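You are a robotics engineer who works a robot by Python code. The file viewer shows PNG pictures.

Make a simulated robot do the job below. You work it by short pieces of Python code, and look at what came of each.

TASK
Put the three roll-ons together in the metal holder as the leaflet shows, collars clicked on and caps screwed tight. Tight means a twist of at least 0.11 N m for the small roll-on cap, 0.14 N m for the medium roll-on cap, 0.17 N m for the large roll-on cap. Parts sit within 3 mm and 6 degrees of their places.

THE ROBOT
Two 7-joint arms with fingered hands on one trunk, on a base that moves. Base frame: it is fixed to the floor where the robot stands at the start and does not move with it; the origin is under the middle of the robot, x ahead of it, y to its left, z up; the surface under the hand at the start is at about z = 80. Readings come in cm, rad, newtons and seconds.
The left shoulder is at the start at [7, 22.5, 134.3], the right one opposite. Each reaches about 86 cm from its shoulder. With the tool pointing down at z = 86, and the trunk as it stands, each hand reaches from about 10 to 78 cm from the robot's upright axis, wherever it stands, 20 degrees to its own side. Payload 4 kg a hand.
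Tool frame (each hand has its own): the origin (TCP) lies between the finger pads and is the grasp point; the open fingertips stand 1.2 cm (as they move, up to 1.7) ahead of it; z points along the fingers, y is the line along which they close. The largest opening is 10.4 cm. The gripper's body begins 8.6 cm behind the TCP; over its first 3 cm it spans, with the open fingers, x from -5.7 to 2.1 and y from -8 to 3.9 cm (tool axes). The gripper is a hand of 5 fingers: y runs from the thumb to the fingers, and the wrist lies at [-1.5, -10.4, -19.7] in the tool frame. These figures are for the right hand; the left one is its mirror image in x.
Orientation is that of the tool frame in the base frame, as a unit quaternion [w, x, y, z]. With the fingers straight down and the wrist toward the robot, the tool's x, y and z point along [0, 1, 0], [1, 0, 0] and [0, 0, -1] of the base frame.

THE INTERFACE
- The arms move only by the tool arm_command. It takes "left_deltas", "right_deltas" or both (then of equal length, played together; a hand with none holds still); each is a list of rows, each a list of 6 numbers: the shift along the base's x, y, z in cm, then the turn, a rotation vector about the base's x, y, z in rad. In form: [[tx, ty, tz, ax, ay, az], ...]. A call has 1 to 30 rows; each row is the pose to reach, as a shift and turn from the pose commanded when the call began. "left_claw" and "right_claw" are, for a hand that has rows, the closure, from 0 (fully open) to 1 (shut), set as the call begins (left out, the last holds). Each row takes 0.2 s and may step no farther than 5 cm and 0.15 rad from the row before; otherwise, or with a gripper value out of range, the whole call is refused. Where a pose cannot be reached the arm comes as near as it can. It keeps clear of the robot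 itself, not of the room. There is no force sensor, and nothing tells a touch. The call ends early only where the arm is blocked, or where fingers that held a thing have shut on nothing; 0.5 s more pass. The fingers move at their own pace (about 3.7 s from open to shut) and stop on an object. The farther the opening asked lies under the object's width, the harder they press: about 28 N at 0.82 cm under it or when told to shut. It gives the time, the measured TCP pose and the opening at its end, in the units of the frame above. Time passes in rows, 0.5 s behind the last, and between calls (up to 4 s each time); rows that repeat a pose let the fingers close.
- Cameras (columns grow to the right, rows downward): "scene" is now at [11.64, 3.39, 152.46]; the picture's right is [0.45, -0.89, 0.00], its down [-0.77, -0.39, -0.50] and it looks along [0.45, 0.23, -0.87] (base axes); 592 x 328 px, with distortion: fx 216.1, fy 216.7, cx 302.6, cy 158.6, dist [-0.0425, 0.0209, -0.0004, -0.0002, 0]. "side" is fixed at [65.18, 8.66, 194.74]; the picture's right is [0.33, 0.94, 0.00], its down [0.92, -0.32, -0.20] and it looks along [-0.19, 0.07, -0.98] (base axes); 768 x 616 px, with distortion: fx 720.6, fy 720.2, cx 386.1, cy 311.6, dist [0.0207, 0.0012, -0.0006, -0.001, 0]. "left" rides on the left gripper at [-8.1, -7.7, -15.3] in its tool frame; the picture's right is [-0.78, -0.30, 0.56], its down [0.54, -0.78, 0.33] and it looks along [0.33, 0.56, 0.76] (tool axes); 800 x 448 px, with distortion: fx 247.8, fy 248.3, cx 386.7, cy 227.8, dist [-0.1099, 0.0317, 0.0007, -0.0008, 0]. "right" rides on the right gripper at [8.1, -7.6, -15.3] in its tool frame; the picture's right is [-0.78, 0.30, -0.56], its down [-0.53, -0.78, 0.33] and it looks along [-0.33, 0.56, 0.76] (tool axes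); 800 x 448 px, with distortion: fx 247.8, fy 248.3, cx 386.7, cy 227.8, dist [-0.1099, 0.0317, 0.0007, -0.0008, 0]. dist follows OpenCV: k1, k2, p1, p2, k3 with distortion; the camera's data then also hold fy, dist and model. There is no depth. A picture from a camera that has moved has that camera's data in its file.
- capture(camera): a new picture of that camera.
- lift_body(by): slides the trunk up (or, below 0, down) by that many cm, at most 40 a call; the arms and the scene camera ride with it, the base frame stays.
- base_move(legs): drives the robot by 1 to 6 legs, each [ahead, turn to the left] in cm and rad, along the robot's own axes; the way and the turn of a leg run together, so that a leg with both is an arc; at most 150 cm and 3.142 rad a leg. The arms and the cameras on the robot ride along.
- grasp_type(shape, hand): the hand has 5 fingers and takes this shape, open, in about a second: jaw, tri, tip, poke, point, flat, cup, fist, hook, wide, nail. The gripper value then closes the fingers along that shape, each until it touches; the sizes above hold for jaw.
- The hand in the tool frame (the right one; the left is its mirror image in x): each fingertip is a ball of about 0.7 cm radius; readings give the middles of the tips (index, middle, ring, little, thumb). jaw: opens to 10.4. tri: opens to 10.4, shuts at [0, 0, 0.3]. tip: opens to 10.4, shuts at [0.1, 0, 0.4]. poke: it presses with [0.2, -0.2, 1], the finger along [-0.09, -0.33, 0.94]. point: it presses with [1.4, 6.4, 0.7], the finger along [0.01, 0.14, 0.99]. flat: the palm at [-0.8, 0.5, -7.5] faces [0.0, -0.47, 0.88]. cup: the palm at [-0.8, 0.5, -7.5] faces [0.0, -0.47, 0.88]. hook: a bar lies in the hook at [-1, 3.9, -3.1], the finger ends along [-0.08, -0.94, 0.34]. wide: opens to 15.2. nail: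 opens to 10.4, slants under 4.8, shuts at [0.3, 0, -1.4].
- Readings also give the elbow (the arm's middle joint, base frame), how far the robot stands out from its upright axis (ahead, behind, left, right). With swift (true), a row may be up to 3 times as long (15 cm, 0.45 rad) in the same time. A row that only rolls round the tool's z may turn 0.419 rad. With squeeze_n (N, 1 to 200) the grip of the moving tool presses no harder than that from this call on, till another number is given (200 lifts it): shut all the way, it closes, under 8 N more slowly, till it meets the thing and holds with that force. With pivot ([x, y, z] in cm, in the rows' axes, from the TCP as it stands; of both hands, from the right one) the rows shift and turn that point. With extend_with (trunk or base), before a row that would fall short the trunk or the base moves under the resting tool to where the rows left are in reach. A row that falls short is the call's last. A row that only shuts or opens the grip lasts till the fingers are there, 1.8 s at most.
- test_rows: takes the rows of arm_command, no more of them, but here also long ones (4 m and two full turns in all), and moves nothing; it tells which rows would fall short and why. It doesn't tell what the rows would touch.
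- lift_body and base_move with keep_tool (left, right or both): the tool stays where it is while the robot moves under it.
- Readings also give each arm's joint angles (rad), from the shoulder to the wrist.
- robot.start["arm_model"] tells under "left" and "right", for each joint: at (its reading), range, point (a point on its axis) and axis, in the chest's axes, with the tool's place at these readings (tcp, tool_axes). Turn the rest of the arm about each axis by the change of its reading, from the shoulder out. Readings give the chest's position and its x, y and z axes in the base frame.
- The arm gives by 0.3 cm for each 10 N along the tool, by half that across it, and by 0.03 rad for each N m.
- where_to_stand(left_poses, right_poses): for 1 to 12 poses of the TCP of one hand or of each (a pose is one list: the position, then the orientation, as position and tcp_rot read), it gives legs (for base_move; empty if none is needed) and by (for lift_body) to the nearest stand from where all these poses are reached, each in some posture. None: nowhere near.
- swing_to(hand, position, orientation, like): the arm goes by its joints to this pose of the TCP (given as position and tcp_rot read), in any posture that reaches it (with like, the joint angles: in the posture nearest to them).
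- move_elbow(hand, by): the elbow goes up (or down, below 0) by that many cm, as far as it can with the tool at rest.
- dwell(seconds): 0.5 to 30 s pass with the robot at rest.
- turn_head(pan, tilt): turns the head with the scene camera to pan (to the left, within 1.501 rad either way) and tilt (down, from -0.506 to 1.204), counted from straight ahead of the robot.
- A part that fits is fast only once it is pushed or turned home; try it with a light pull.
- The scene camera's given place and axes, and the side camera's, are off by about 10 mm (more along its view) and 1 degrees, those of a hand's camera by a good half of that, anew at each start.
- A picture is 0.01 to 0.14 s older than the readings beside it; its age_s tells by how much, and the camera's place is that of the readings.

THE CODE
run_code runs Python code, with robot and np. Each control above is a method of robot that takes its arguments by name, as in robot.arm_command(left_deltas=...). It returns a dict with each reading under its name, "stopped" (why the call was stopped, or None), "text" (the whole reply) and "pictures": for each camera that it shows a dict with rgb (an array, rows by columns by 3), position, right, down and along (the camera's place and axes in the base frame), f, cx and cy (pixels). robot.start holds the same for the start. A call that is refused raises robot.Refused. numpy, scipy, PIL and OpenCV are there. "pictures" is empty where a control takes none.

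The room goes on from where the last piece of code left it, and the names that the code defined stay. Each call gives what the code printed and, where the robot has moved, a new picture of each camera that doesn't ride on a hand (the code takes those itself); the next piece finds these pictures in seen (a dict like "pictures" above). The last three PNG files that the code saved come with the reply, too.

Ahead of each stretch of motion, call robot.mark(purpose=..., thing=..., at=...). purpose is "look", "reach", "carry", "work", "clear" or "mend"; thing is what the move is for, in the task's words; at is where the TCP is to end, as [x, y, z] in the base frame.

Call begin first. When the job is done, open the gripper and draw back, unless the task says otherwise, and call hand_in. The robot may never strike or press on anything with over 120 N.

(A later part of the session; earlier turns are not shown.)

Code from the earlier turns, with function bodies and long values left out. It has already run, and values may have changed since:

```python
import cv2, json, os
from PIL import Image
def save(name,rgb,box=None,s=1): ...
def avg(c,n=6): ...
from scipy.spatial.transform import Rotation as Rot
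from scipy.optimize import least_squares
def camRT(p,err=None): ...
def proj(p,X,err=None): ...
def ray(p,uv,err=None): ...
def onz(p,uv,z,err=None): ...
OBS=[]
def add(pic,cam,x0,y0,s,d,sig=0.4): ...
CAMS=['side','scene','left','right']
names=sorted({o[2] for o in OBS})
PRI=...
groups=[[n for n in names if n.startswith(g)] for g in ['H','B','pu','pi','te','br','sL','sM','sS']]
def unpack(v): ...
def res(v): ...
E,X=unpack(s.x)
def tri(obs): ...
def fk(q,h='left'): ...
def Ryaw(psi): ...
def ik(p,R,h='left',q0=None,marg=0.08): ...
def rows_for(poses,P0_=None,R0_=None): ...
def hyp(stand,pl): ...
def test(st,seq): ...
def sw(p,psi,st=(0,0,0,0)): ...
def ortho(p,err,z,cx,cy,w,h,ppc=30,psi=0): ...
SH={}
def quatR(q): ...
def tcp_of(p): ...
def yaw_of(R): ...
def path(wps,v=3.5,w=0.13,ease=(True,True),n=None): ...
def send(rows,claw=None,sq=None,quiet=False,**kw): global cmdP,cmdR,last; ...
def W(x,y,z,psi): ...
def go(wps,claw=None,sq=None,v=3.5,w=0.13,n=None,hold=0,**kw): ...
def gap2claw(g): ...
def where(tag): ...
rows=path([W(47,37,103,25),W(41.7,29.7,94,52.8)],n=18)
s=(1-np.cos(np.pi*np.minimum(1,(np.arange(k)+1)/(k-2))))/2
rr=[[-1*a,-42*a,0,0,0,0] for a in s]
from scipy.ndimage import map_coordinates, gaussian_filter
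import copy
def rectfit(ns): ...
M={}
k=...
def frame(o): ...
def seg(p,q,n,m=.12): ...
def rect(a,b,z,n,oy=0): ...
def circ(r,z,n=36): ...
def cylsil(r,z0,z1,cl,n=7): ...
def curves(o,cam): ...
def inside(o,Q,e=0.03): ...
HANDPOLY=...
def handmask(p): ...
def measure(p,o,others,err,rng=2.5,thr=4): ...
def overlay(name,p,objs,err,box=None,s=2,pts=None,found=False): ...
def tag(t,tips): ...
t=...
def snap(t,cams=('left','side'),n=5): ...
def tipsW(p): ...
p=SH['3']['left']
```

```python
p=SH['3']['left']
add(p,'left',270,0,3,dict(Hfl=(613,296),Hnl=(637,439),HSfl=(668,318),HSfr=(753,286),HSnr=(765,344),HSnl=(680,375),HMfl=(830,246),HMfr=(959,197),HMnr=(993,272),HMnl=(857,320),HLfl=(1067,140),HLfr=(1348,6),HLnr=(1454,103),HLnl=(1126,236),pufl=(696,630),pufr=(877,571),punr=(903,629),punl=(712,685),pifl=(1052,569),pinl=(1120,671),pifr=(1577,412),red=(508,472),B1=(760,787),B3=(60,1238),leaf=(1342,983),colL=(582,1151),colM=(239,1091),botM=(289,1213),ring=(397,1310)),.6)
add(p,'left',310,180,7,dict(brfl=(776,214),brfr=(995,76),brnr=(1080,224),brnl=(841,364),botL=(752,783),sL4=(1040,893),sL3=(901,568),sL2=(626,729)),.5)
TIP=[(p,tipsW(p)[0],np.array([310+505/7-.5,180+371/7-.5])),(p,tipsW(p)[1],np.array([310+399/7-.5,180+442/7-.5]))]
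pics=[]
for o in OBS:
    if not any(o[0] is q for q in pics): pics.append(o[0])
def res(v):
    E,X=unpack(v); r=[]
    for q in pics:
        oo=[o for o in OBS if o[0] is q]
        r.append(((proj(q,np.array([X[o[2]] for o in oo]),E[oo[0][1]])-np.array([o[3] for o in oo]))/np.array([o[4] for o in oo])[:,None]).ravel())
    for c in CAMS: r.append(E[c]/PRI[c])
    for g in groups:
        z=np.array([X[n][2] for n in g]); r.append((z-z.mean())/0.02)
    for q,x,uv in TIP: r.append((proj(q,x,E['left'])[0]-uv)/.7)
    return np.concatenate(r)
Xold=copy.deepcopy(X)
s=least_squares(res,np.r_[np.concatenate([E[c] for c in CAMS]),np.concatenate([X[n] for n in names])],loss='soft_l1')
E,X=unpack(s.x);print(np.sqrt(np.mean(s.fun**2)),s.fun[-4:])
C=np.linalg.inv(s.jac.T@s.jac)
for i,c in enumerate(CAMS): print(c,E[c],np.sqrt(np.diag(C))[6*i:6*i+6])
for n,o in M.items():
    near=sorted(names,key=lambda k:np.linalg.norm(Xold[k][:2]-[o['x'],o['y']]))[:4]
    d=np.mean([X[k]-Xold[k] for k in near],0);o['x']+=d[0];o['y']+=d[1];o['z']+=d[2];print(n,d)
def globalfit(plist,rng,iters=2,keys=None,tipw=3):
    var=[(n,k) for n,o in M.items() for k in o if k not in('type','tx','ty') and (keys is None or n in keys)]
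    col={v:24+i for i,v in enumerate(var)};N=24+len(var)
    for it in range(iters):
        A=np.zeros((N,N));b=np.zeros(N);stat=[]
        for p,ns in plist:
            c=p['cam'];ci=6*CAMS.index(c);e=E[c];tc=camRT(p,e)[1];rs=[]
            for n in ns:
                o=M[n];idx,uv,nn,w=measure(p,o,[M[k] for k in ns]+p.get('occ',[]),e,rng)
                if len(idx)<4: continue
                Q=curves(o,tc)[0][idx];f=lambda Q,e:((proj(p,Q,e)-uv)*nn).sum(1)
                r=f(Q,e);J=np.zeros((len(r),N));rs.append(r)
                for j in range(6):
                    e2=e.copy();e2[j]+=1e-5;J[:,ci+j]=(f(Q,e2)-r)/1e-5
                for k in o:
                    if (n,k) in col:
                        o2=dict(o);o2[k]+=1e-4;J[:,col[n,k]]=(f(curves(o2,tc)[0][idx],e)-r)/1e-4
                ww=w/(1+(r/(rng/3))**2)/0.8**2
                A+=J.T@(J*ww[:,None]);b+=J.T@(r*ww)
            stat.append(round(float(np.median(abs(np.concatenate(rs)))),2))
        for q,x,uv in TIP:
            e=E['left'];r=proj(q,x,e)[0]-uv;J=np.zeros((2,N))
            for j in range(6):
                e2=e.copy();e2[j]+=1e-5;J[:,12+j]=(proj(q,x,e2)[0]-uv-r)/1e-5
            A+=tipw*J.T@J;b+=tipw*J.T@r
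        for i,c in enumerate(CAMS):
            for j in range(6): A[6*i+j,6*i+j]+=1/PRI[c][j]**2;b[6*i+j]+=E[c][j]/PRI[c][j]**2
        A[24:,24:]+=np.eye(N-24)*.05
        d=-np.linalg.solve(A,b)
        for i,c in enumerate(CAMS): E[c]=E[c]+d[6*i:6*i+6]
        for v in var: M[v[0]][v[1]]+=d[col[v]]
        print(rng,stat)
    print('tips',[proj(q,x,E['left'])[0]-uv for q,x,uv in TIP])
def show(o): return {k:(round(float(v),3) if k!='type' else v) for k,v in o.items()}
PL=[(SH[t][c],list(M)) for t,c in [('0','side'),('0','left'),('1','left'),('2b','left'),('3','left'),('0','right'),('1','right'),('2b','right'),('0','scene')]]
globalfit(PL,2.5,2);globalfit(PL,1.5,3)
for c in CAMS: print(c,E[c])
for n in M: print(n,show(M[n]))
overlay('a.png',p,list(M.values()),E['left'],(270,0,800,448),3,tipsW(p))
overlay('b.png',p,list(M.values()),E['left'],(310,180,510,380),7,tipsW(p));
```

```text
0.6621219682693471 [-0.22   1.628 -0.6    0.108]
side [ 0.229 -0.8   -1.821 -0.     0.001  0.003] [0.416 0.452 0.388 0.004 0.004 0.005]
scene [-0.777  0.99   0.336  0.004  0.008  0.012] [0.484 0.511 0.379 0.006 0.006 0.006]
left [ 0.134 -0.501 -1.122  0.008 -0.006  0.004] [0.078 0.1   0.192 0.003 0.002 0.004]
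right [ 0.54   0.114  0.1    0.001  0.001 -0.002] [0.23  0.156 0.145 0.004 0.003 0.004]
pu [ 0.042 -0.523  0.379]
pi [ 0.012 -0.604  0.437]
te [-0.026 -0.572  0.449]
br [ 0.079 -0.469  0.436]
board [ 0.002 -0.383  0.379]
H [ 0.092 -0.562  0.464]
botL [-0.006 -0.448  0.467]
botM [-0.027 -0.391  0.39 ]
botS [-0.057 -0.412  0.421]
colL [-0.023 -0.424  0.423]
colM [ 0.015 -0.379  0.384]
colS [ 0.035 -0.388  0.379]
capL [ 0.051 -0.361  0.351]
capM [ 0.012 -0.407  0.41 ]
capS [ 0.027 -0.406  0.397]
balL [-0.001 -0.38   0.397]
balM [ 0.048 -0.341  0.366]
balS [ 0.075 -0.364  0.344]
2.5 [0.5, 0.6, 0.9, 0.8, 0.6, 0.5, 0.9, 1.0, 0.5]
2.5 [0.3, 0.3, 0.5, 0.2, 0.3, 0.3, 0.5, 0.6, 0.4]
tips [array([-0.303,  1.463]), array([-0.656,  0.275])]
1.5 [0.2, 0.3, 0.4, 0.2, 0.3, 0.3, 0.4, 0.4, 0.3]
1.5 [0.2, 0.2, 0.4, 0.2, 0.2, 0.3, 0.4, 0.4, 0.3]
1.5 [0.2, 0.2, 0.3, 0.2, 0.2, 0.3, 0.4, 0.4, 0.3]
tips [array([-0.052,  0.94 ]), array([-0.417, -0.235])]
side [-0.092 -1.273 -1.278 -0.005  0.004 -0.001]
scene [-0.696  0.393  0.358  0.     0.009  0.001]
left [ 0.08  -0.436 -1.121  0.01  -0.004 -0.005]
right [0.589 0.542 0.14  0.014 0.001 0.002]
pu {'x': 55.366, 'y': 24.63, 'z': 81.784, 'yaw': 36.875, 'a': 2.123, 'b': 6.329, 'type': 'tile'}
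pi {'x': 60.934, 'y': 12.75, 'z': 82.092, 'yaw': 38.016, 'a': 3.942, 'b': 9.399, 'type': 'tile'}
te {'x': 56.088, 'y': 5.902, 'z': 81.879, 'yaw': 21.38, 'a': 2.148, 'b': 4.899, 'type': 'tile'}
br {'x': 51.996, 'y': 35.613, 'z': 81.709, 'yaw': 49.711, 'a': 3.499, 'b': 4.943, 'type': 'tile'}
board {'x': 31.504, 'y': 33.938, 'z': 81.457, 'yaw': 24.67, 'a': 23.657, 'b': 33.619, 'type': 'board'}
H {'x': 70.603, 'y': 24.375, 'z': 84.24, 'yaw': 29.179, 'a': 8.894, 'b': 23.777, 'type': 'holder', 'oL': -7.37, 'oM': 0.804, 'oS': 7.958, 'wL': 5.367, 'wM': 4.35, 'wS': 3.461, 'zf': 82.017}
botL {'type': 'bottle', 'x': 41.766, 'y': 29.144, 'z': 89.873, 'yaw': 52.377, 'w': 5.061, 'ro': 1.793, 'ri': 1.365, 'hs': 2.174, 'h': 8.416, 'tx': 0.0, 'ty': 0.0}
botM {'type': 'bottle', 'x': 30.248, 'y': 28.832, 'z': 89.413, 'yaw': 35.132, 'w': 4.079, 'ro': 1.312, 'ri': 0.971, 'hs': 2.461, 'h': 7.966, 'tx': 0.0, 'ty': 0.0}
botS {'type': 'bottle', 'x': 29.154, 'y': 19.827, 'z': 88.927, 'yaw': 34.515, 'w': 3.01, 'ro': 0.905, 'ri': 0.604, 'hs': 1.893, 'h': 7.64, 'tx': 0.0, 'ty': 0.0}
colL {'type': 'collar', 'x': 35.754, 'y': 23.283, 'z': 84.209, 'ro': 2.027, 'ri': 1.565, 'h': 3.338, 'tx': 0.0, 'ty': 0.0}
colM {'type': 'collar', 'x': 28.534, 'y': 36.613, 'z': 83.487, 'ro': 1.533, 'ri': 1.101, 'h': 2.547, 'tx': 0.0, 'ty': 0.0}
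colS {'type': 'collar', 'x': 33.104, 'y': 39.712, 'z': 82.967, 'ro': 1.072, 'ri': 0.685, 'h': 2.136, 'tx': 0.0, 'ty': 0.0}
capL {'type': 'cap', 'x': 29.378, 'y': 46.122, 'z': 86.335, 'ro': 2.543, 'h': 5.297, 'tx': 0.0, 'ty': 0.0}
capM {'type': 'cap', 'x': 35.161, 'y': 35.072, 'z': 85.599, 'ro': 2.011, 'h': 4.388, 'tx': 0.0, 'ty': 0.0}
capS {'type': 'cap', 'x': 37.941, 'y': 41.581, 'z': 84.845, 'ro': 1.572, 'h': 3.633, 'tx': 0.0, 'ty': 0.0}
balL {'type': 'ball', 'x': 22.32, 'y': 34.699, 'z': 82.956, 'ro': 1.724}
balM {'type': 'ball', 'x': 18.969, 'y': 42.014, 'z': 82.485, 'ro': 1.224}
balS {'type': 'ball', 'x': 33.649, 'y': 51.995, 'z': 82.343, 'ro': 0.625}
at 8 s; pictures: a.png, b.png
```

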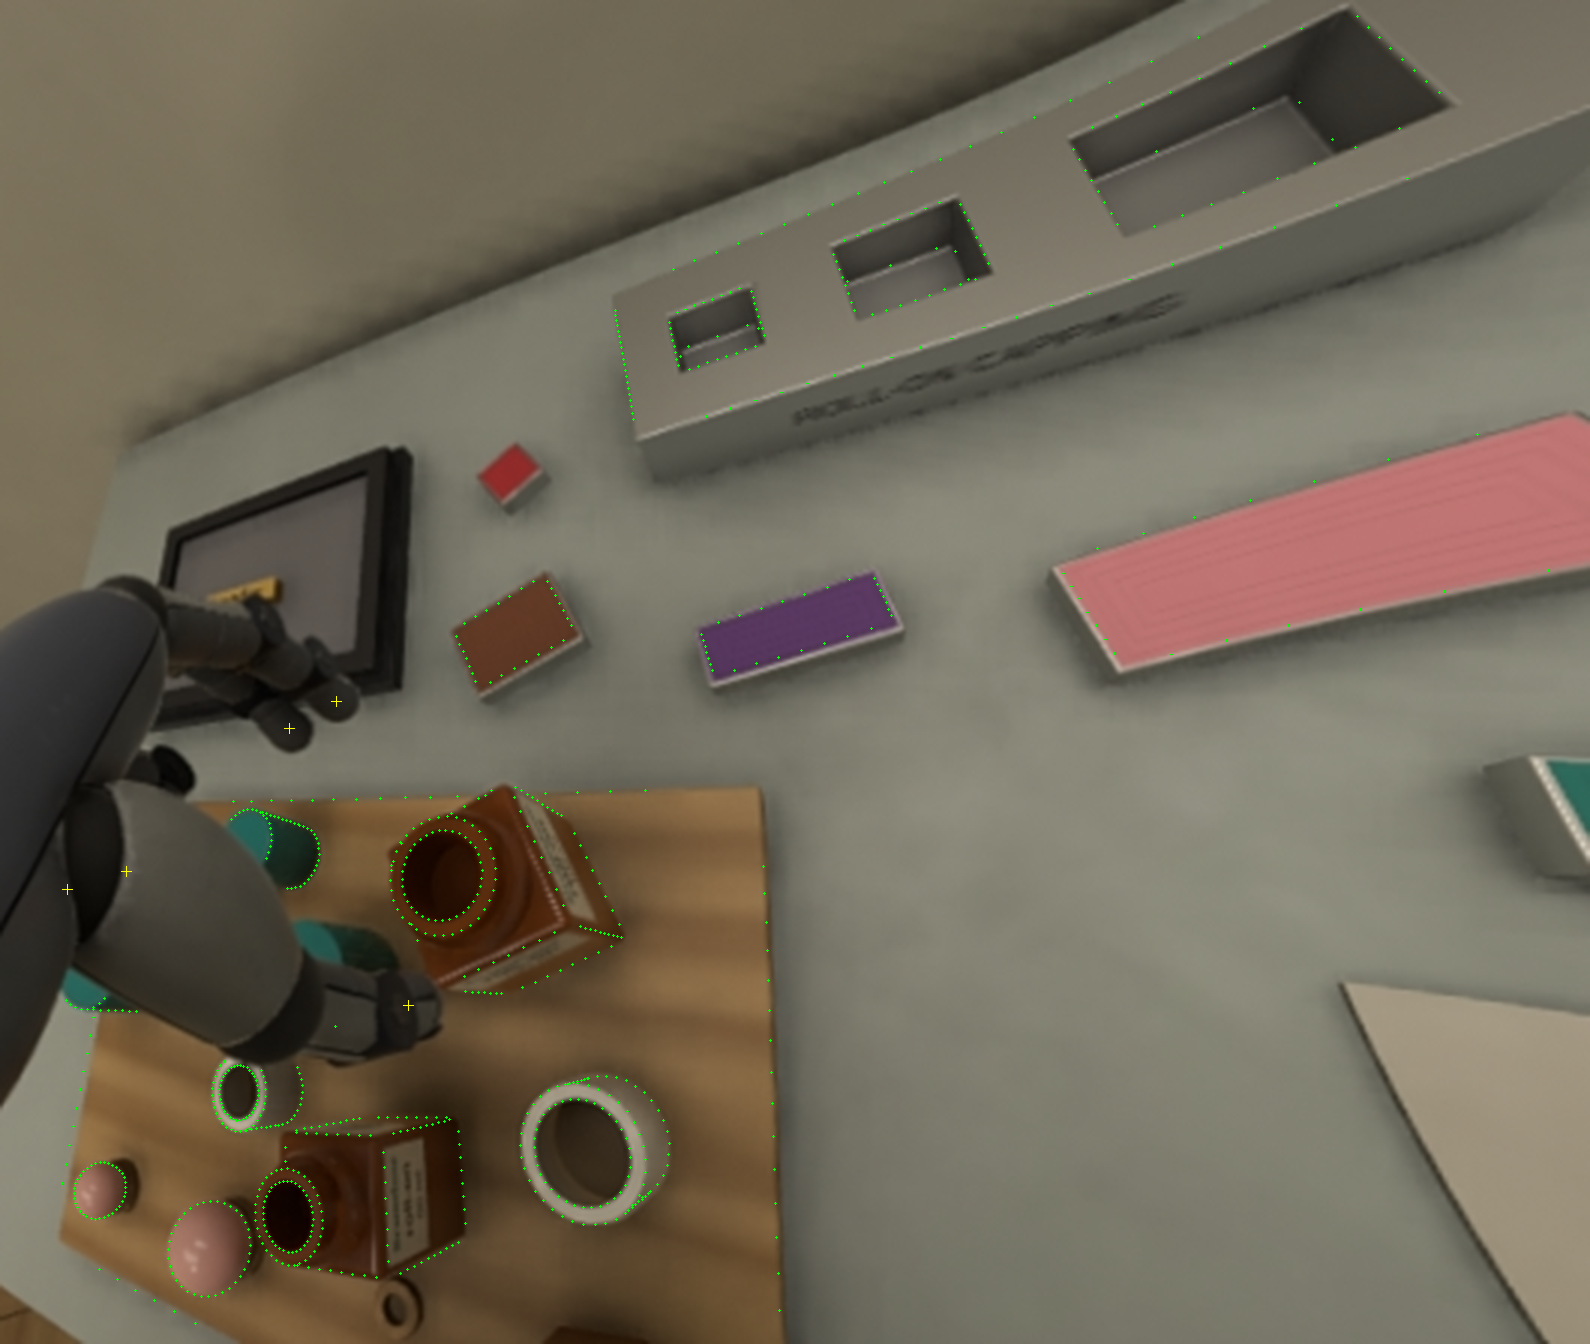

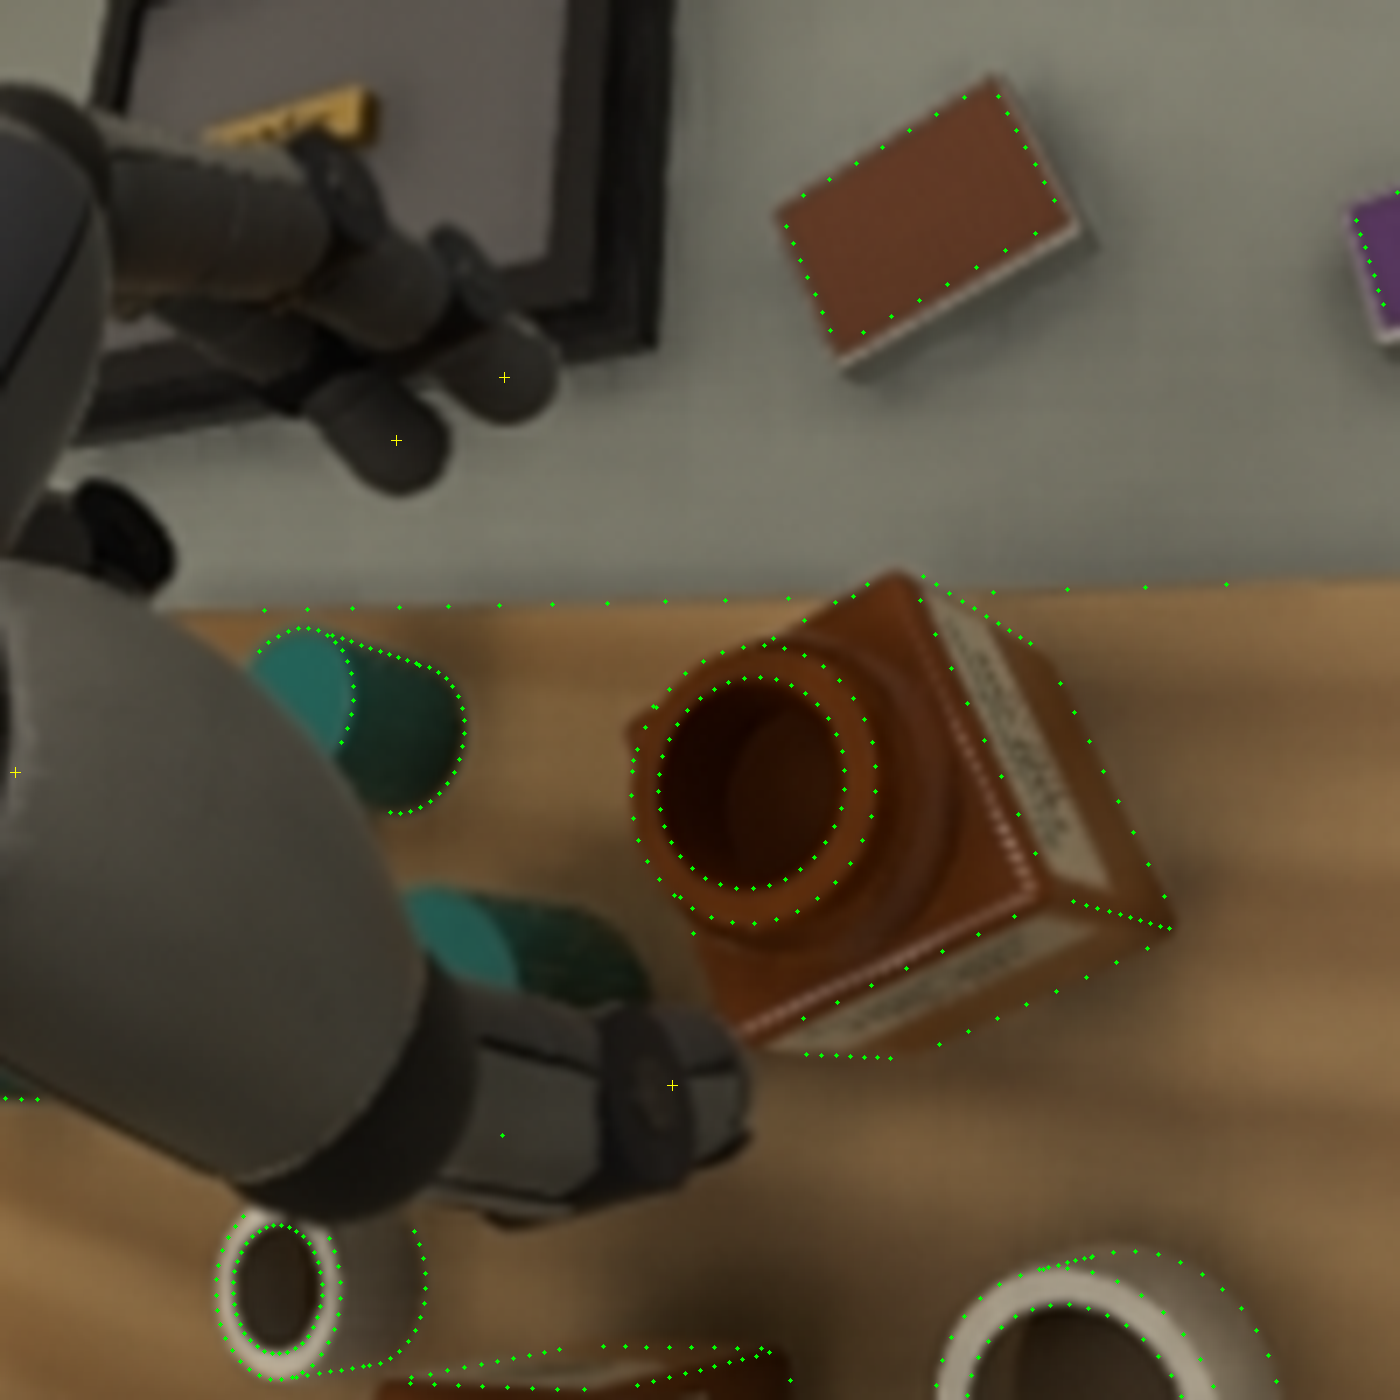

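```python
off=np.array([0.087,0.115,0.116])
def Wc(x,y,z,psi): return (np.array([x,y,z],float)-off,Ryaw(psi))
robot.mark(purpose='reach',thing='large roll-on bottle',at=[41.8,29.2,86.6])
go([Wc(41.81,29.2,90,52.5),Wc(41.81,29.2,86.6,52.5)],v=2.5)
snap('4');where('4')
p=SH['4']['left']
overlay('a.png',p,list(M.values()),E['left'],(310,180,510,380),6,tipsW(p));
send([[0]*6],claw=1,sq=15)
snap('5');where('5')
p=SH['5']['left']
overlay('b.png',p,list(M.values()),E['left'],(310,180,510,380),6,tipsW(p));
overlay('c.png',p,list(M.values()),E['left'],(270,0,800,448),3,tipsW(p));
```

```text
t 9.8 stopped None {"left joints allow a turn about the tool's z of": [1.745, -0.873]} cmd [41.723 29.085 86.484] 52.5 read [41.62, 29.12, 86.52] gap 7.33 
  tips [[-0.82, 4.27, 0.43], [0.92, 4.35, 0.33], [2.49, -0.68, -5.5], [3.58, -0.74, -6.25], [0.03, -4.43, 0.35]] 
  q [-0.464, 0.202, -0.175, 1.962, -0.52, -1.239, 1.292] elbow [4.18, 28.8, 111.29] chest [10.08, -0.01, 141.21]
tcp [41.514 29.145 86.443] yaw 52.46 z axis [-0.002  0.001 -1.   ] off cmd [-0.209  0.06  -0.041]
t 11.7 stopped None {"left joints allow a turn about the tool's z of": [1.745, -0.873]} cmd [41.723 29.085 86.484] 52.5 read [41.61, 29.15, 86.53] gap 4.57 
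  tips [[-0.91, 3.0, 0.33], [0.84, 2.99, 0.34], [2.51, -0.7, -5.86], [3.6, -0.86, -6.49], [-0.05, -3.18, 0.33]] 
  q [-0.464, 0.202, -0.175, 1.962, -0.52, -1.239, 1.292] elbow [4.0, 28.65, 111.39] chest [10.07, 0.01, 141.21]
tcp [41.51  29.182 86.451] yaw 52.48 z axis [-0.002  0.001 -1.   ] off cmd [-0.213  0.097 -0.033]
at 12 s; pictures: scene, side, a.png, b.png, c.png
```

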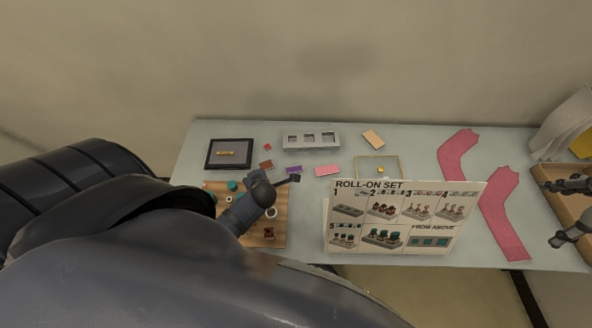

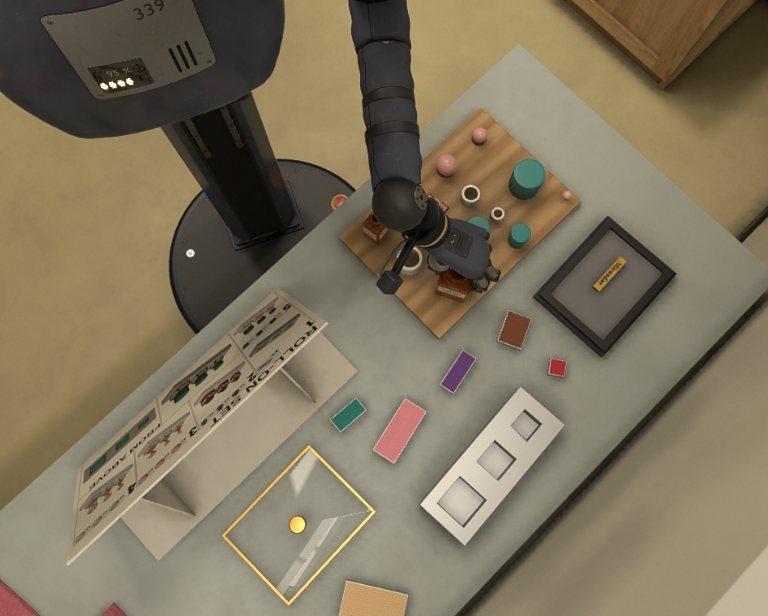

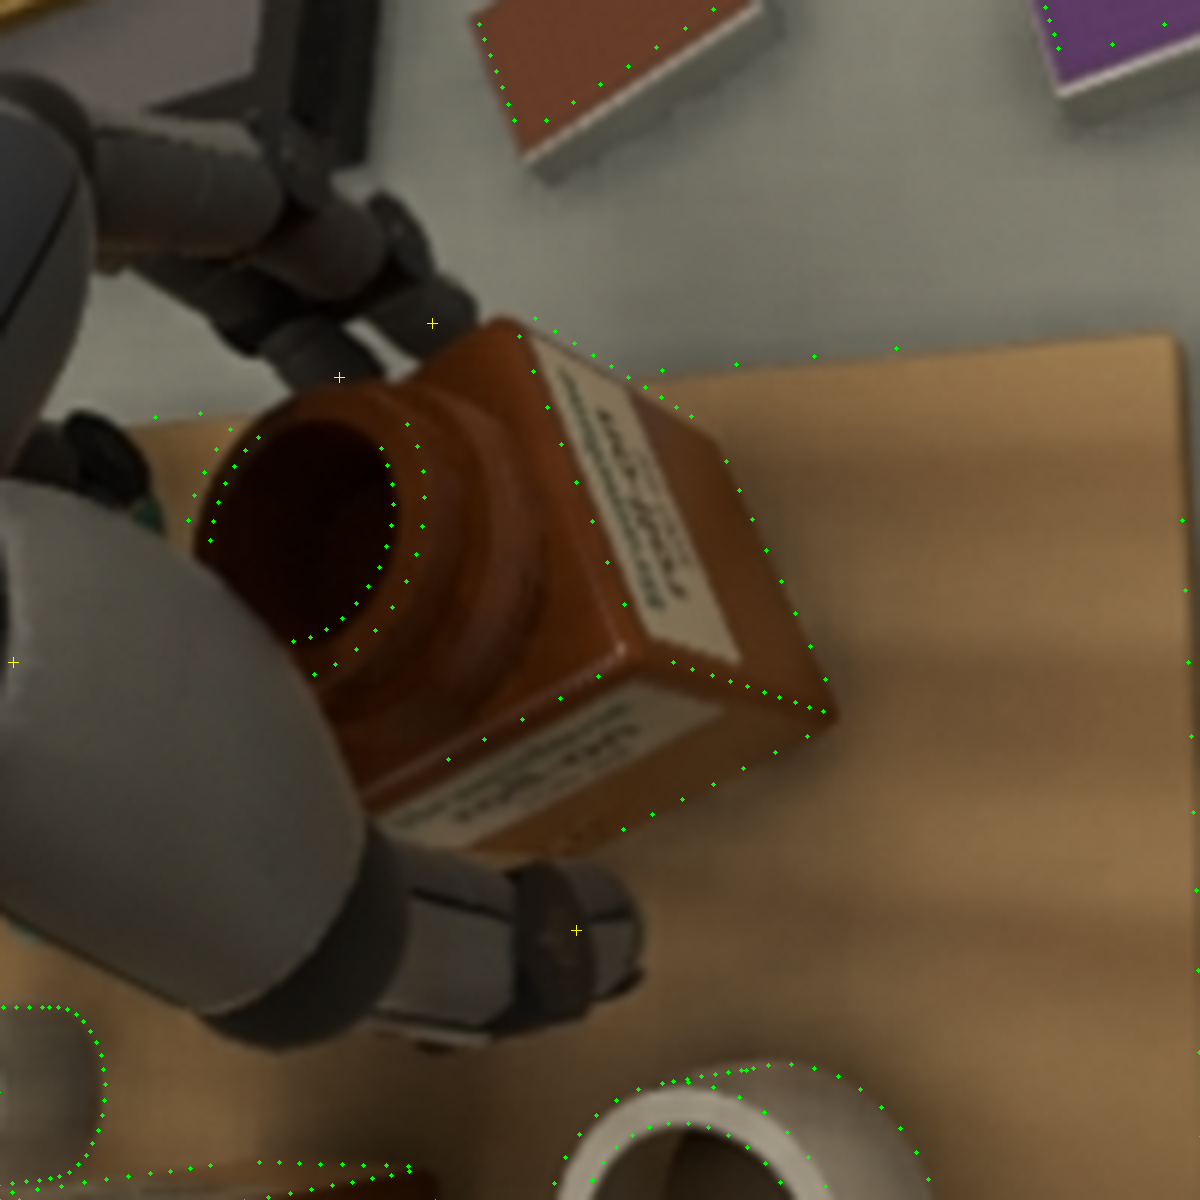

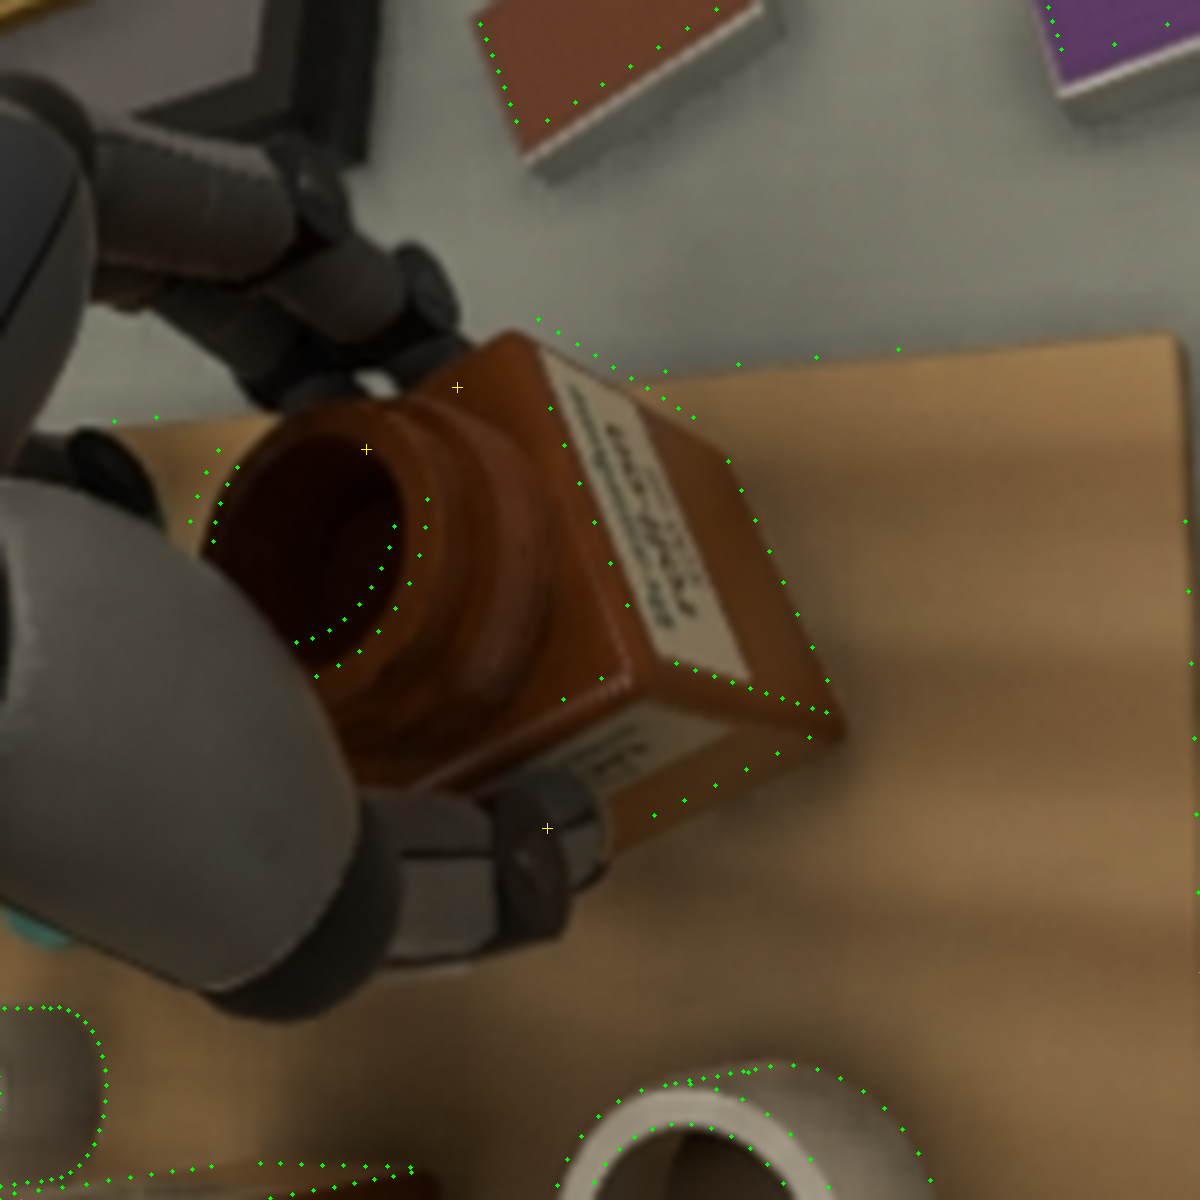

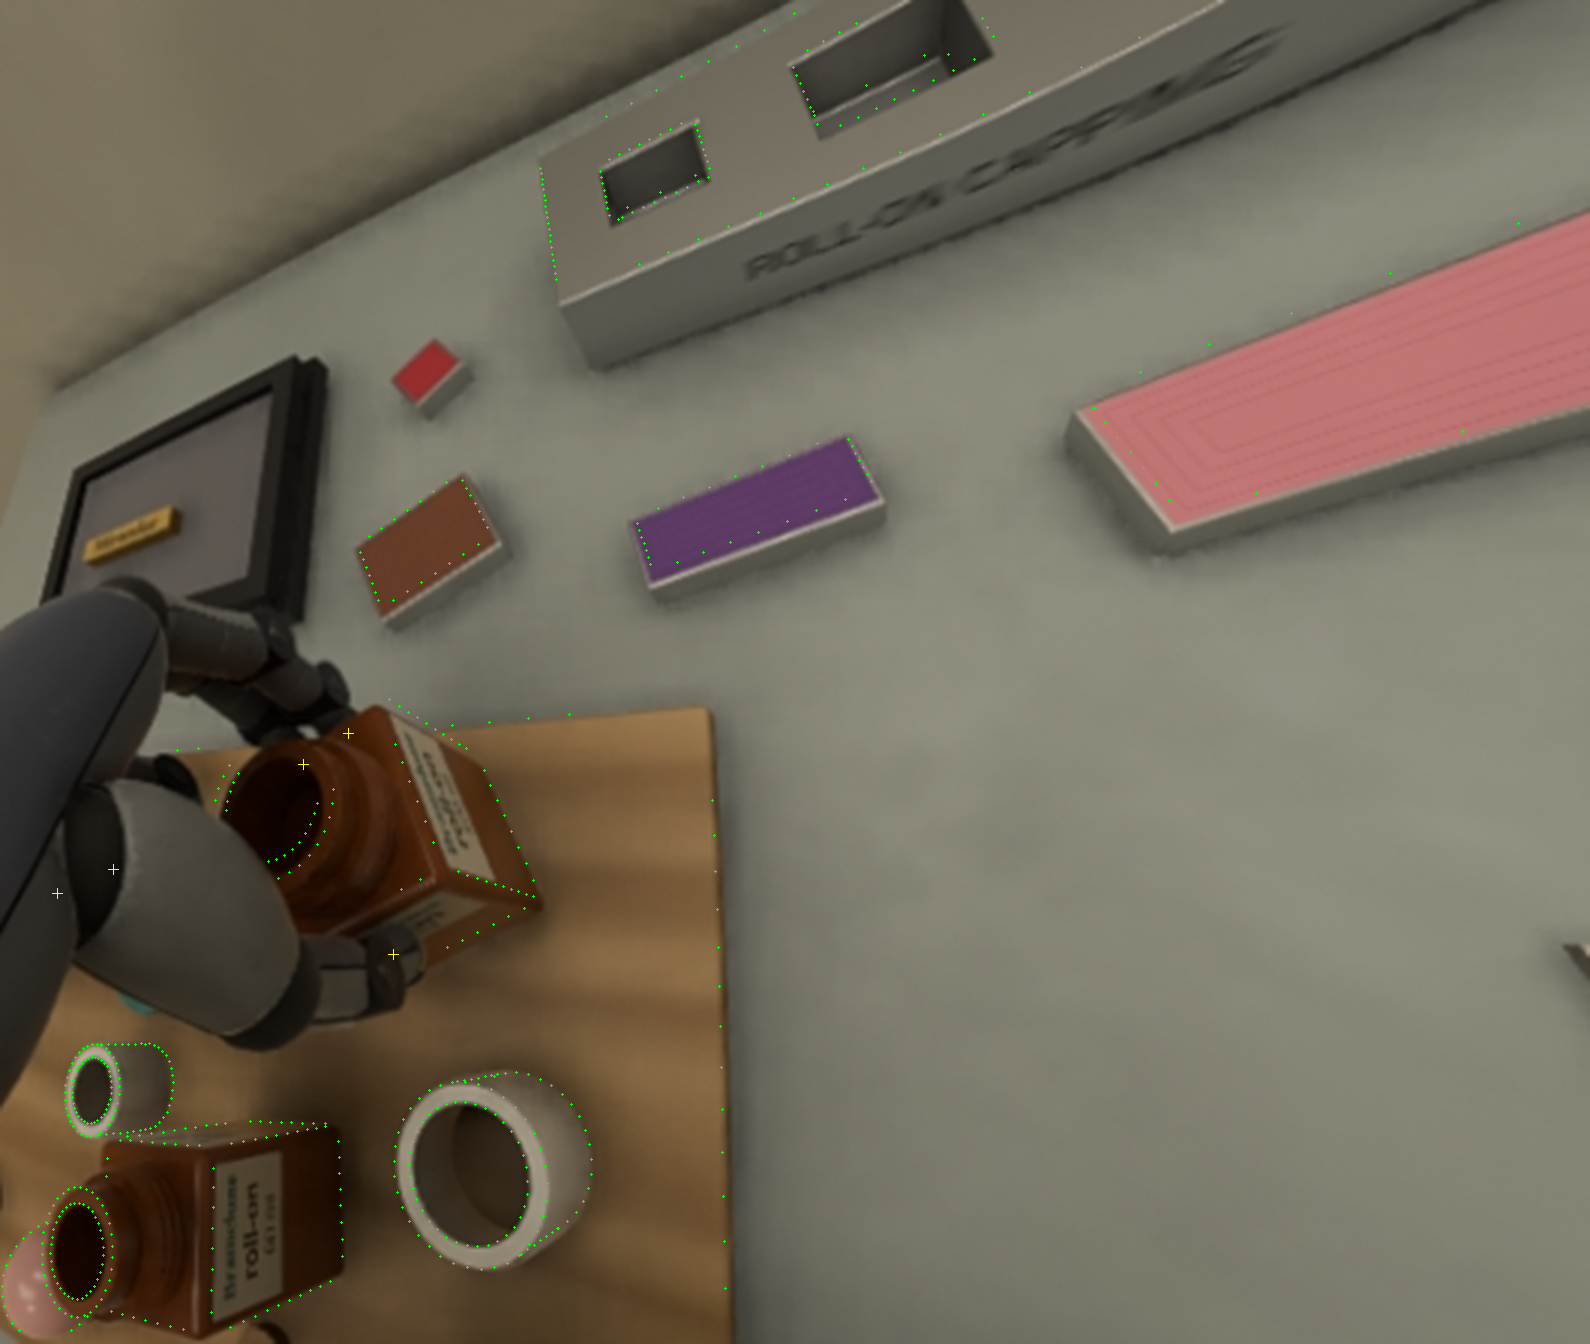

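```python
def pocket(k):
    c,R=frame(M['H']);return c+R@[0,M['H']['o'+k],0]
off=np.zeros(3)
c=pocket('L');print(c)
robot.mark(purpose='carry',thing='large roll-on bottle',at=[c[0],c[1],87])
go([W(41.9,29.1,90.5,52.5),W(48,28.5,94,48),W(68,20.5,94,32),W(c[0],c[1],90.5,29.2)],v=3.2)
snap('6',('left','side','scene','right'));where('6')
p=SH['6']['left']
overlay('a.png',p,list(M.values()),E['left'],(270,0,800,448),3,tipsW(p));
save('b.png',SH['6']['right']['rgb'],None,1.6)
```

```text
[74.197 17.94  84.24 ]
t 15.4 stopped None {"left joints allow a turn about the tool's z of": [1.745, -0.873]} cmd [74.197 17.94  90.5  ] 29.2 read [74.5, 18.07, 90.39] gap 4.46 
  tips [[-0.91, 3.0, 0.33], [0.84, 2.99, 0.34], [2.46, -0.39, -6.58], [3.66, -0.49, -7.11], [-0.1, -3.26, 0.28]] 
  q [0.576, 0.136, -0.588, 1.038, -0.15, -1.129, 1.079] elbow [36.37, 25.53, 114.66] chest [10.12, -0.01, 141.26]
tcp [74.464 17.952 90.437] yaw 29.16 z axis [-0.005 -0.001 -1.   ] off cmd [ 0.267  0.011 -0.063]
at 15 s; pictures: scene, side, a.png, b.png
```

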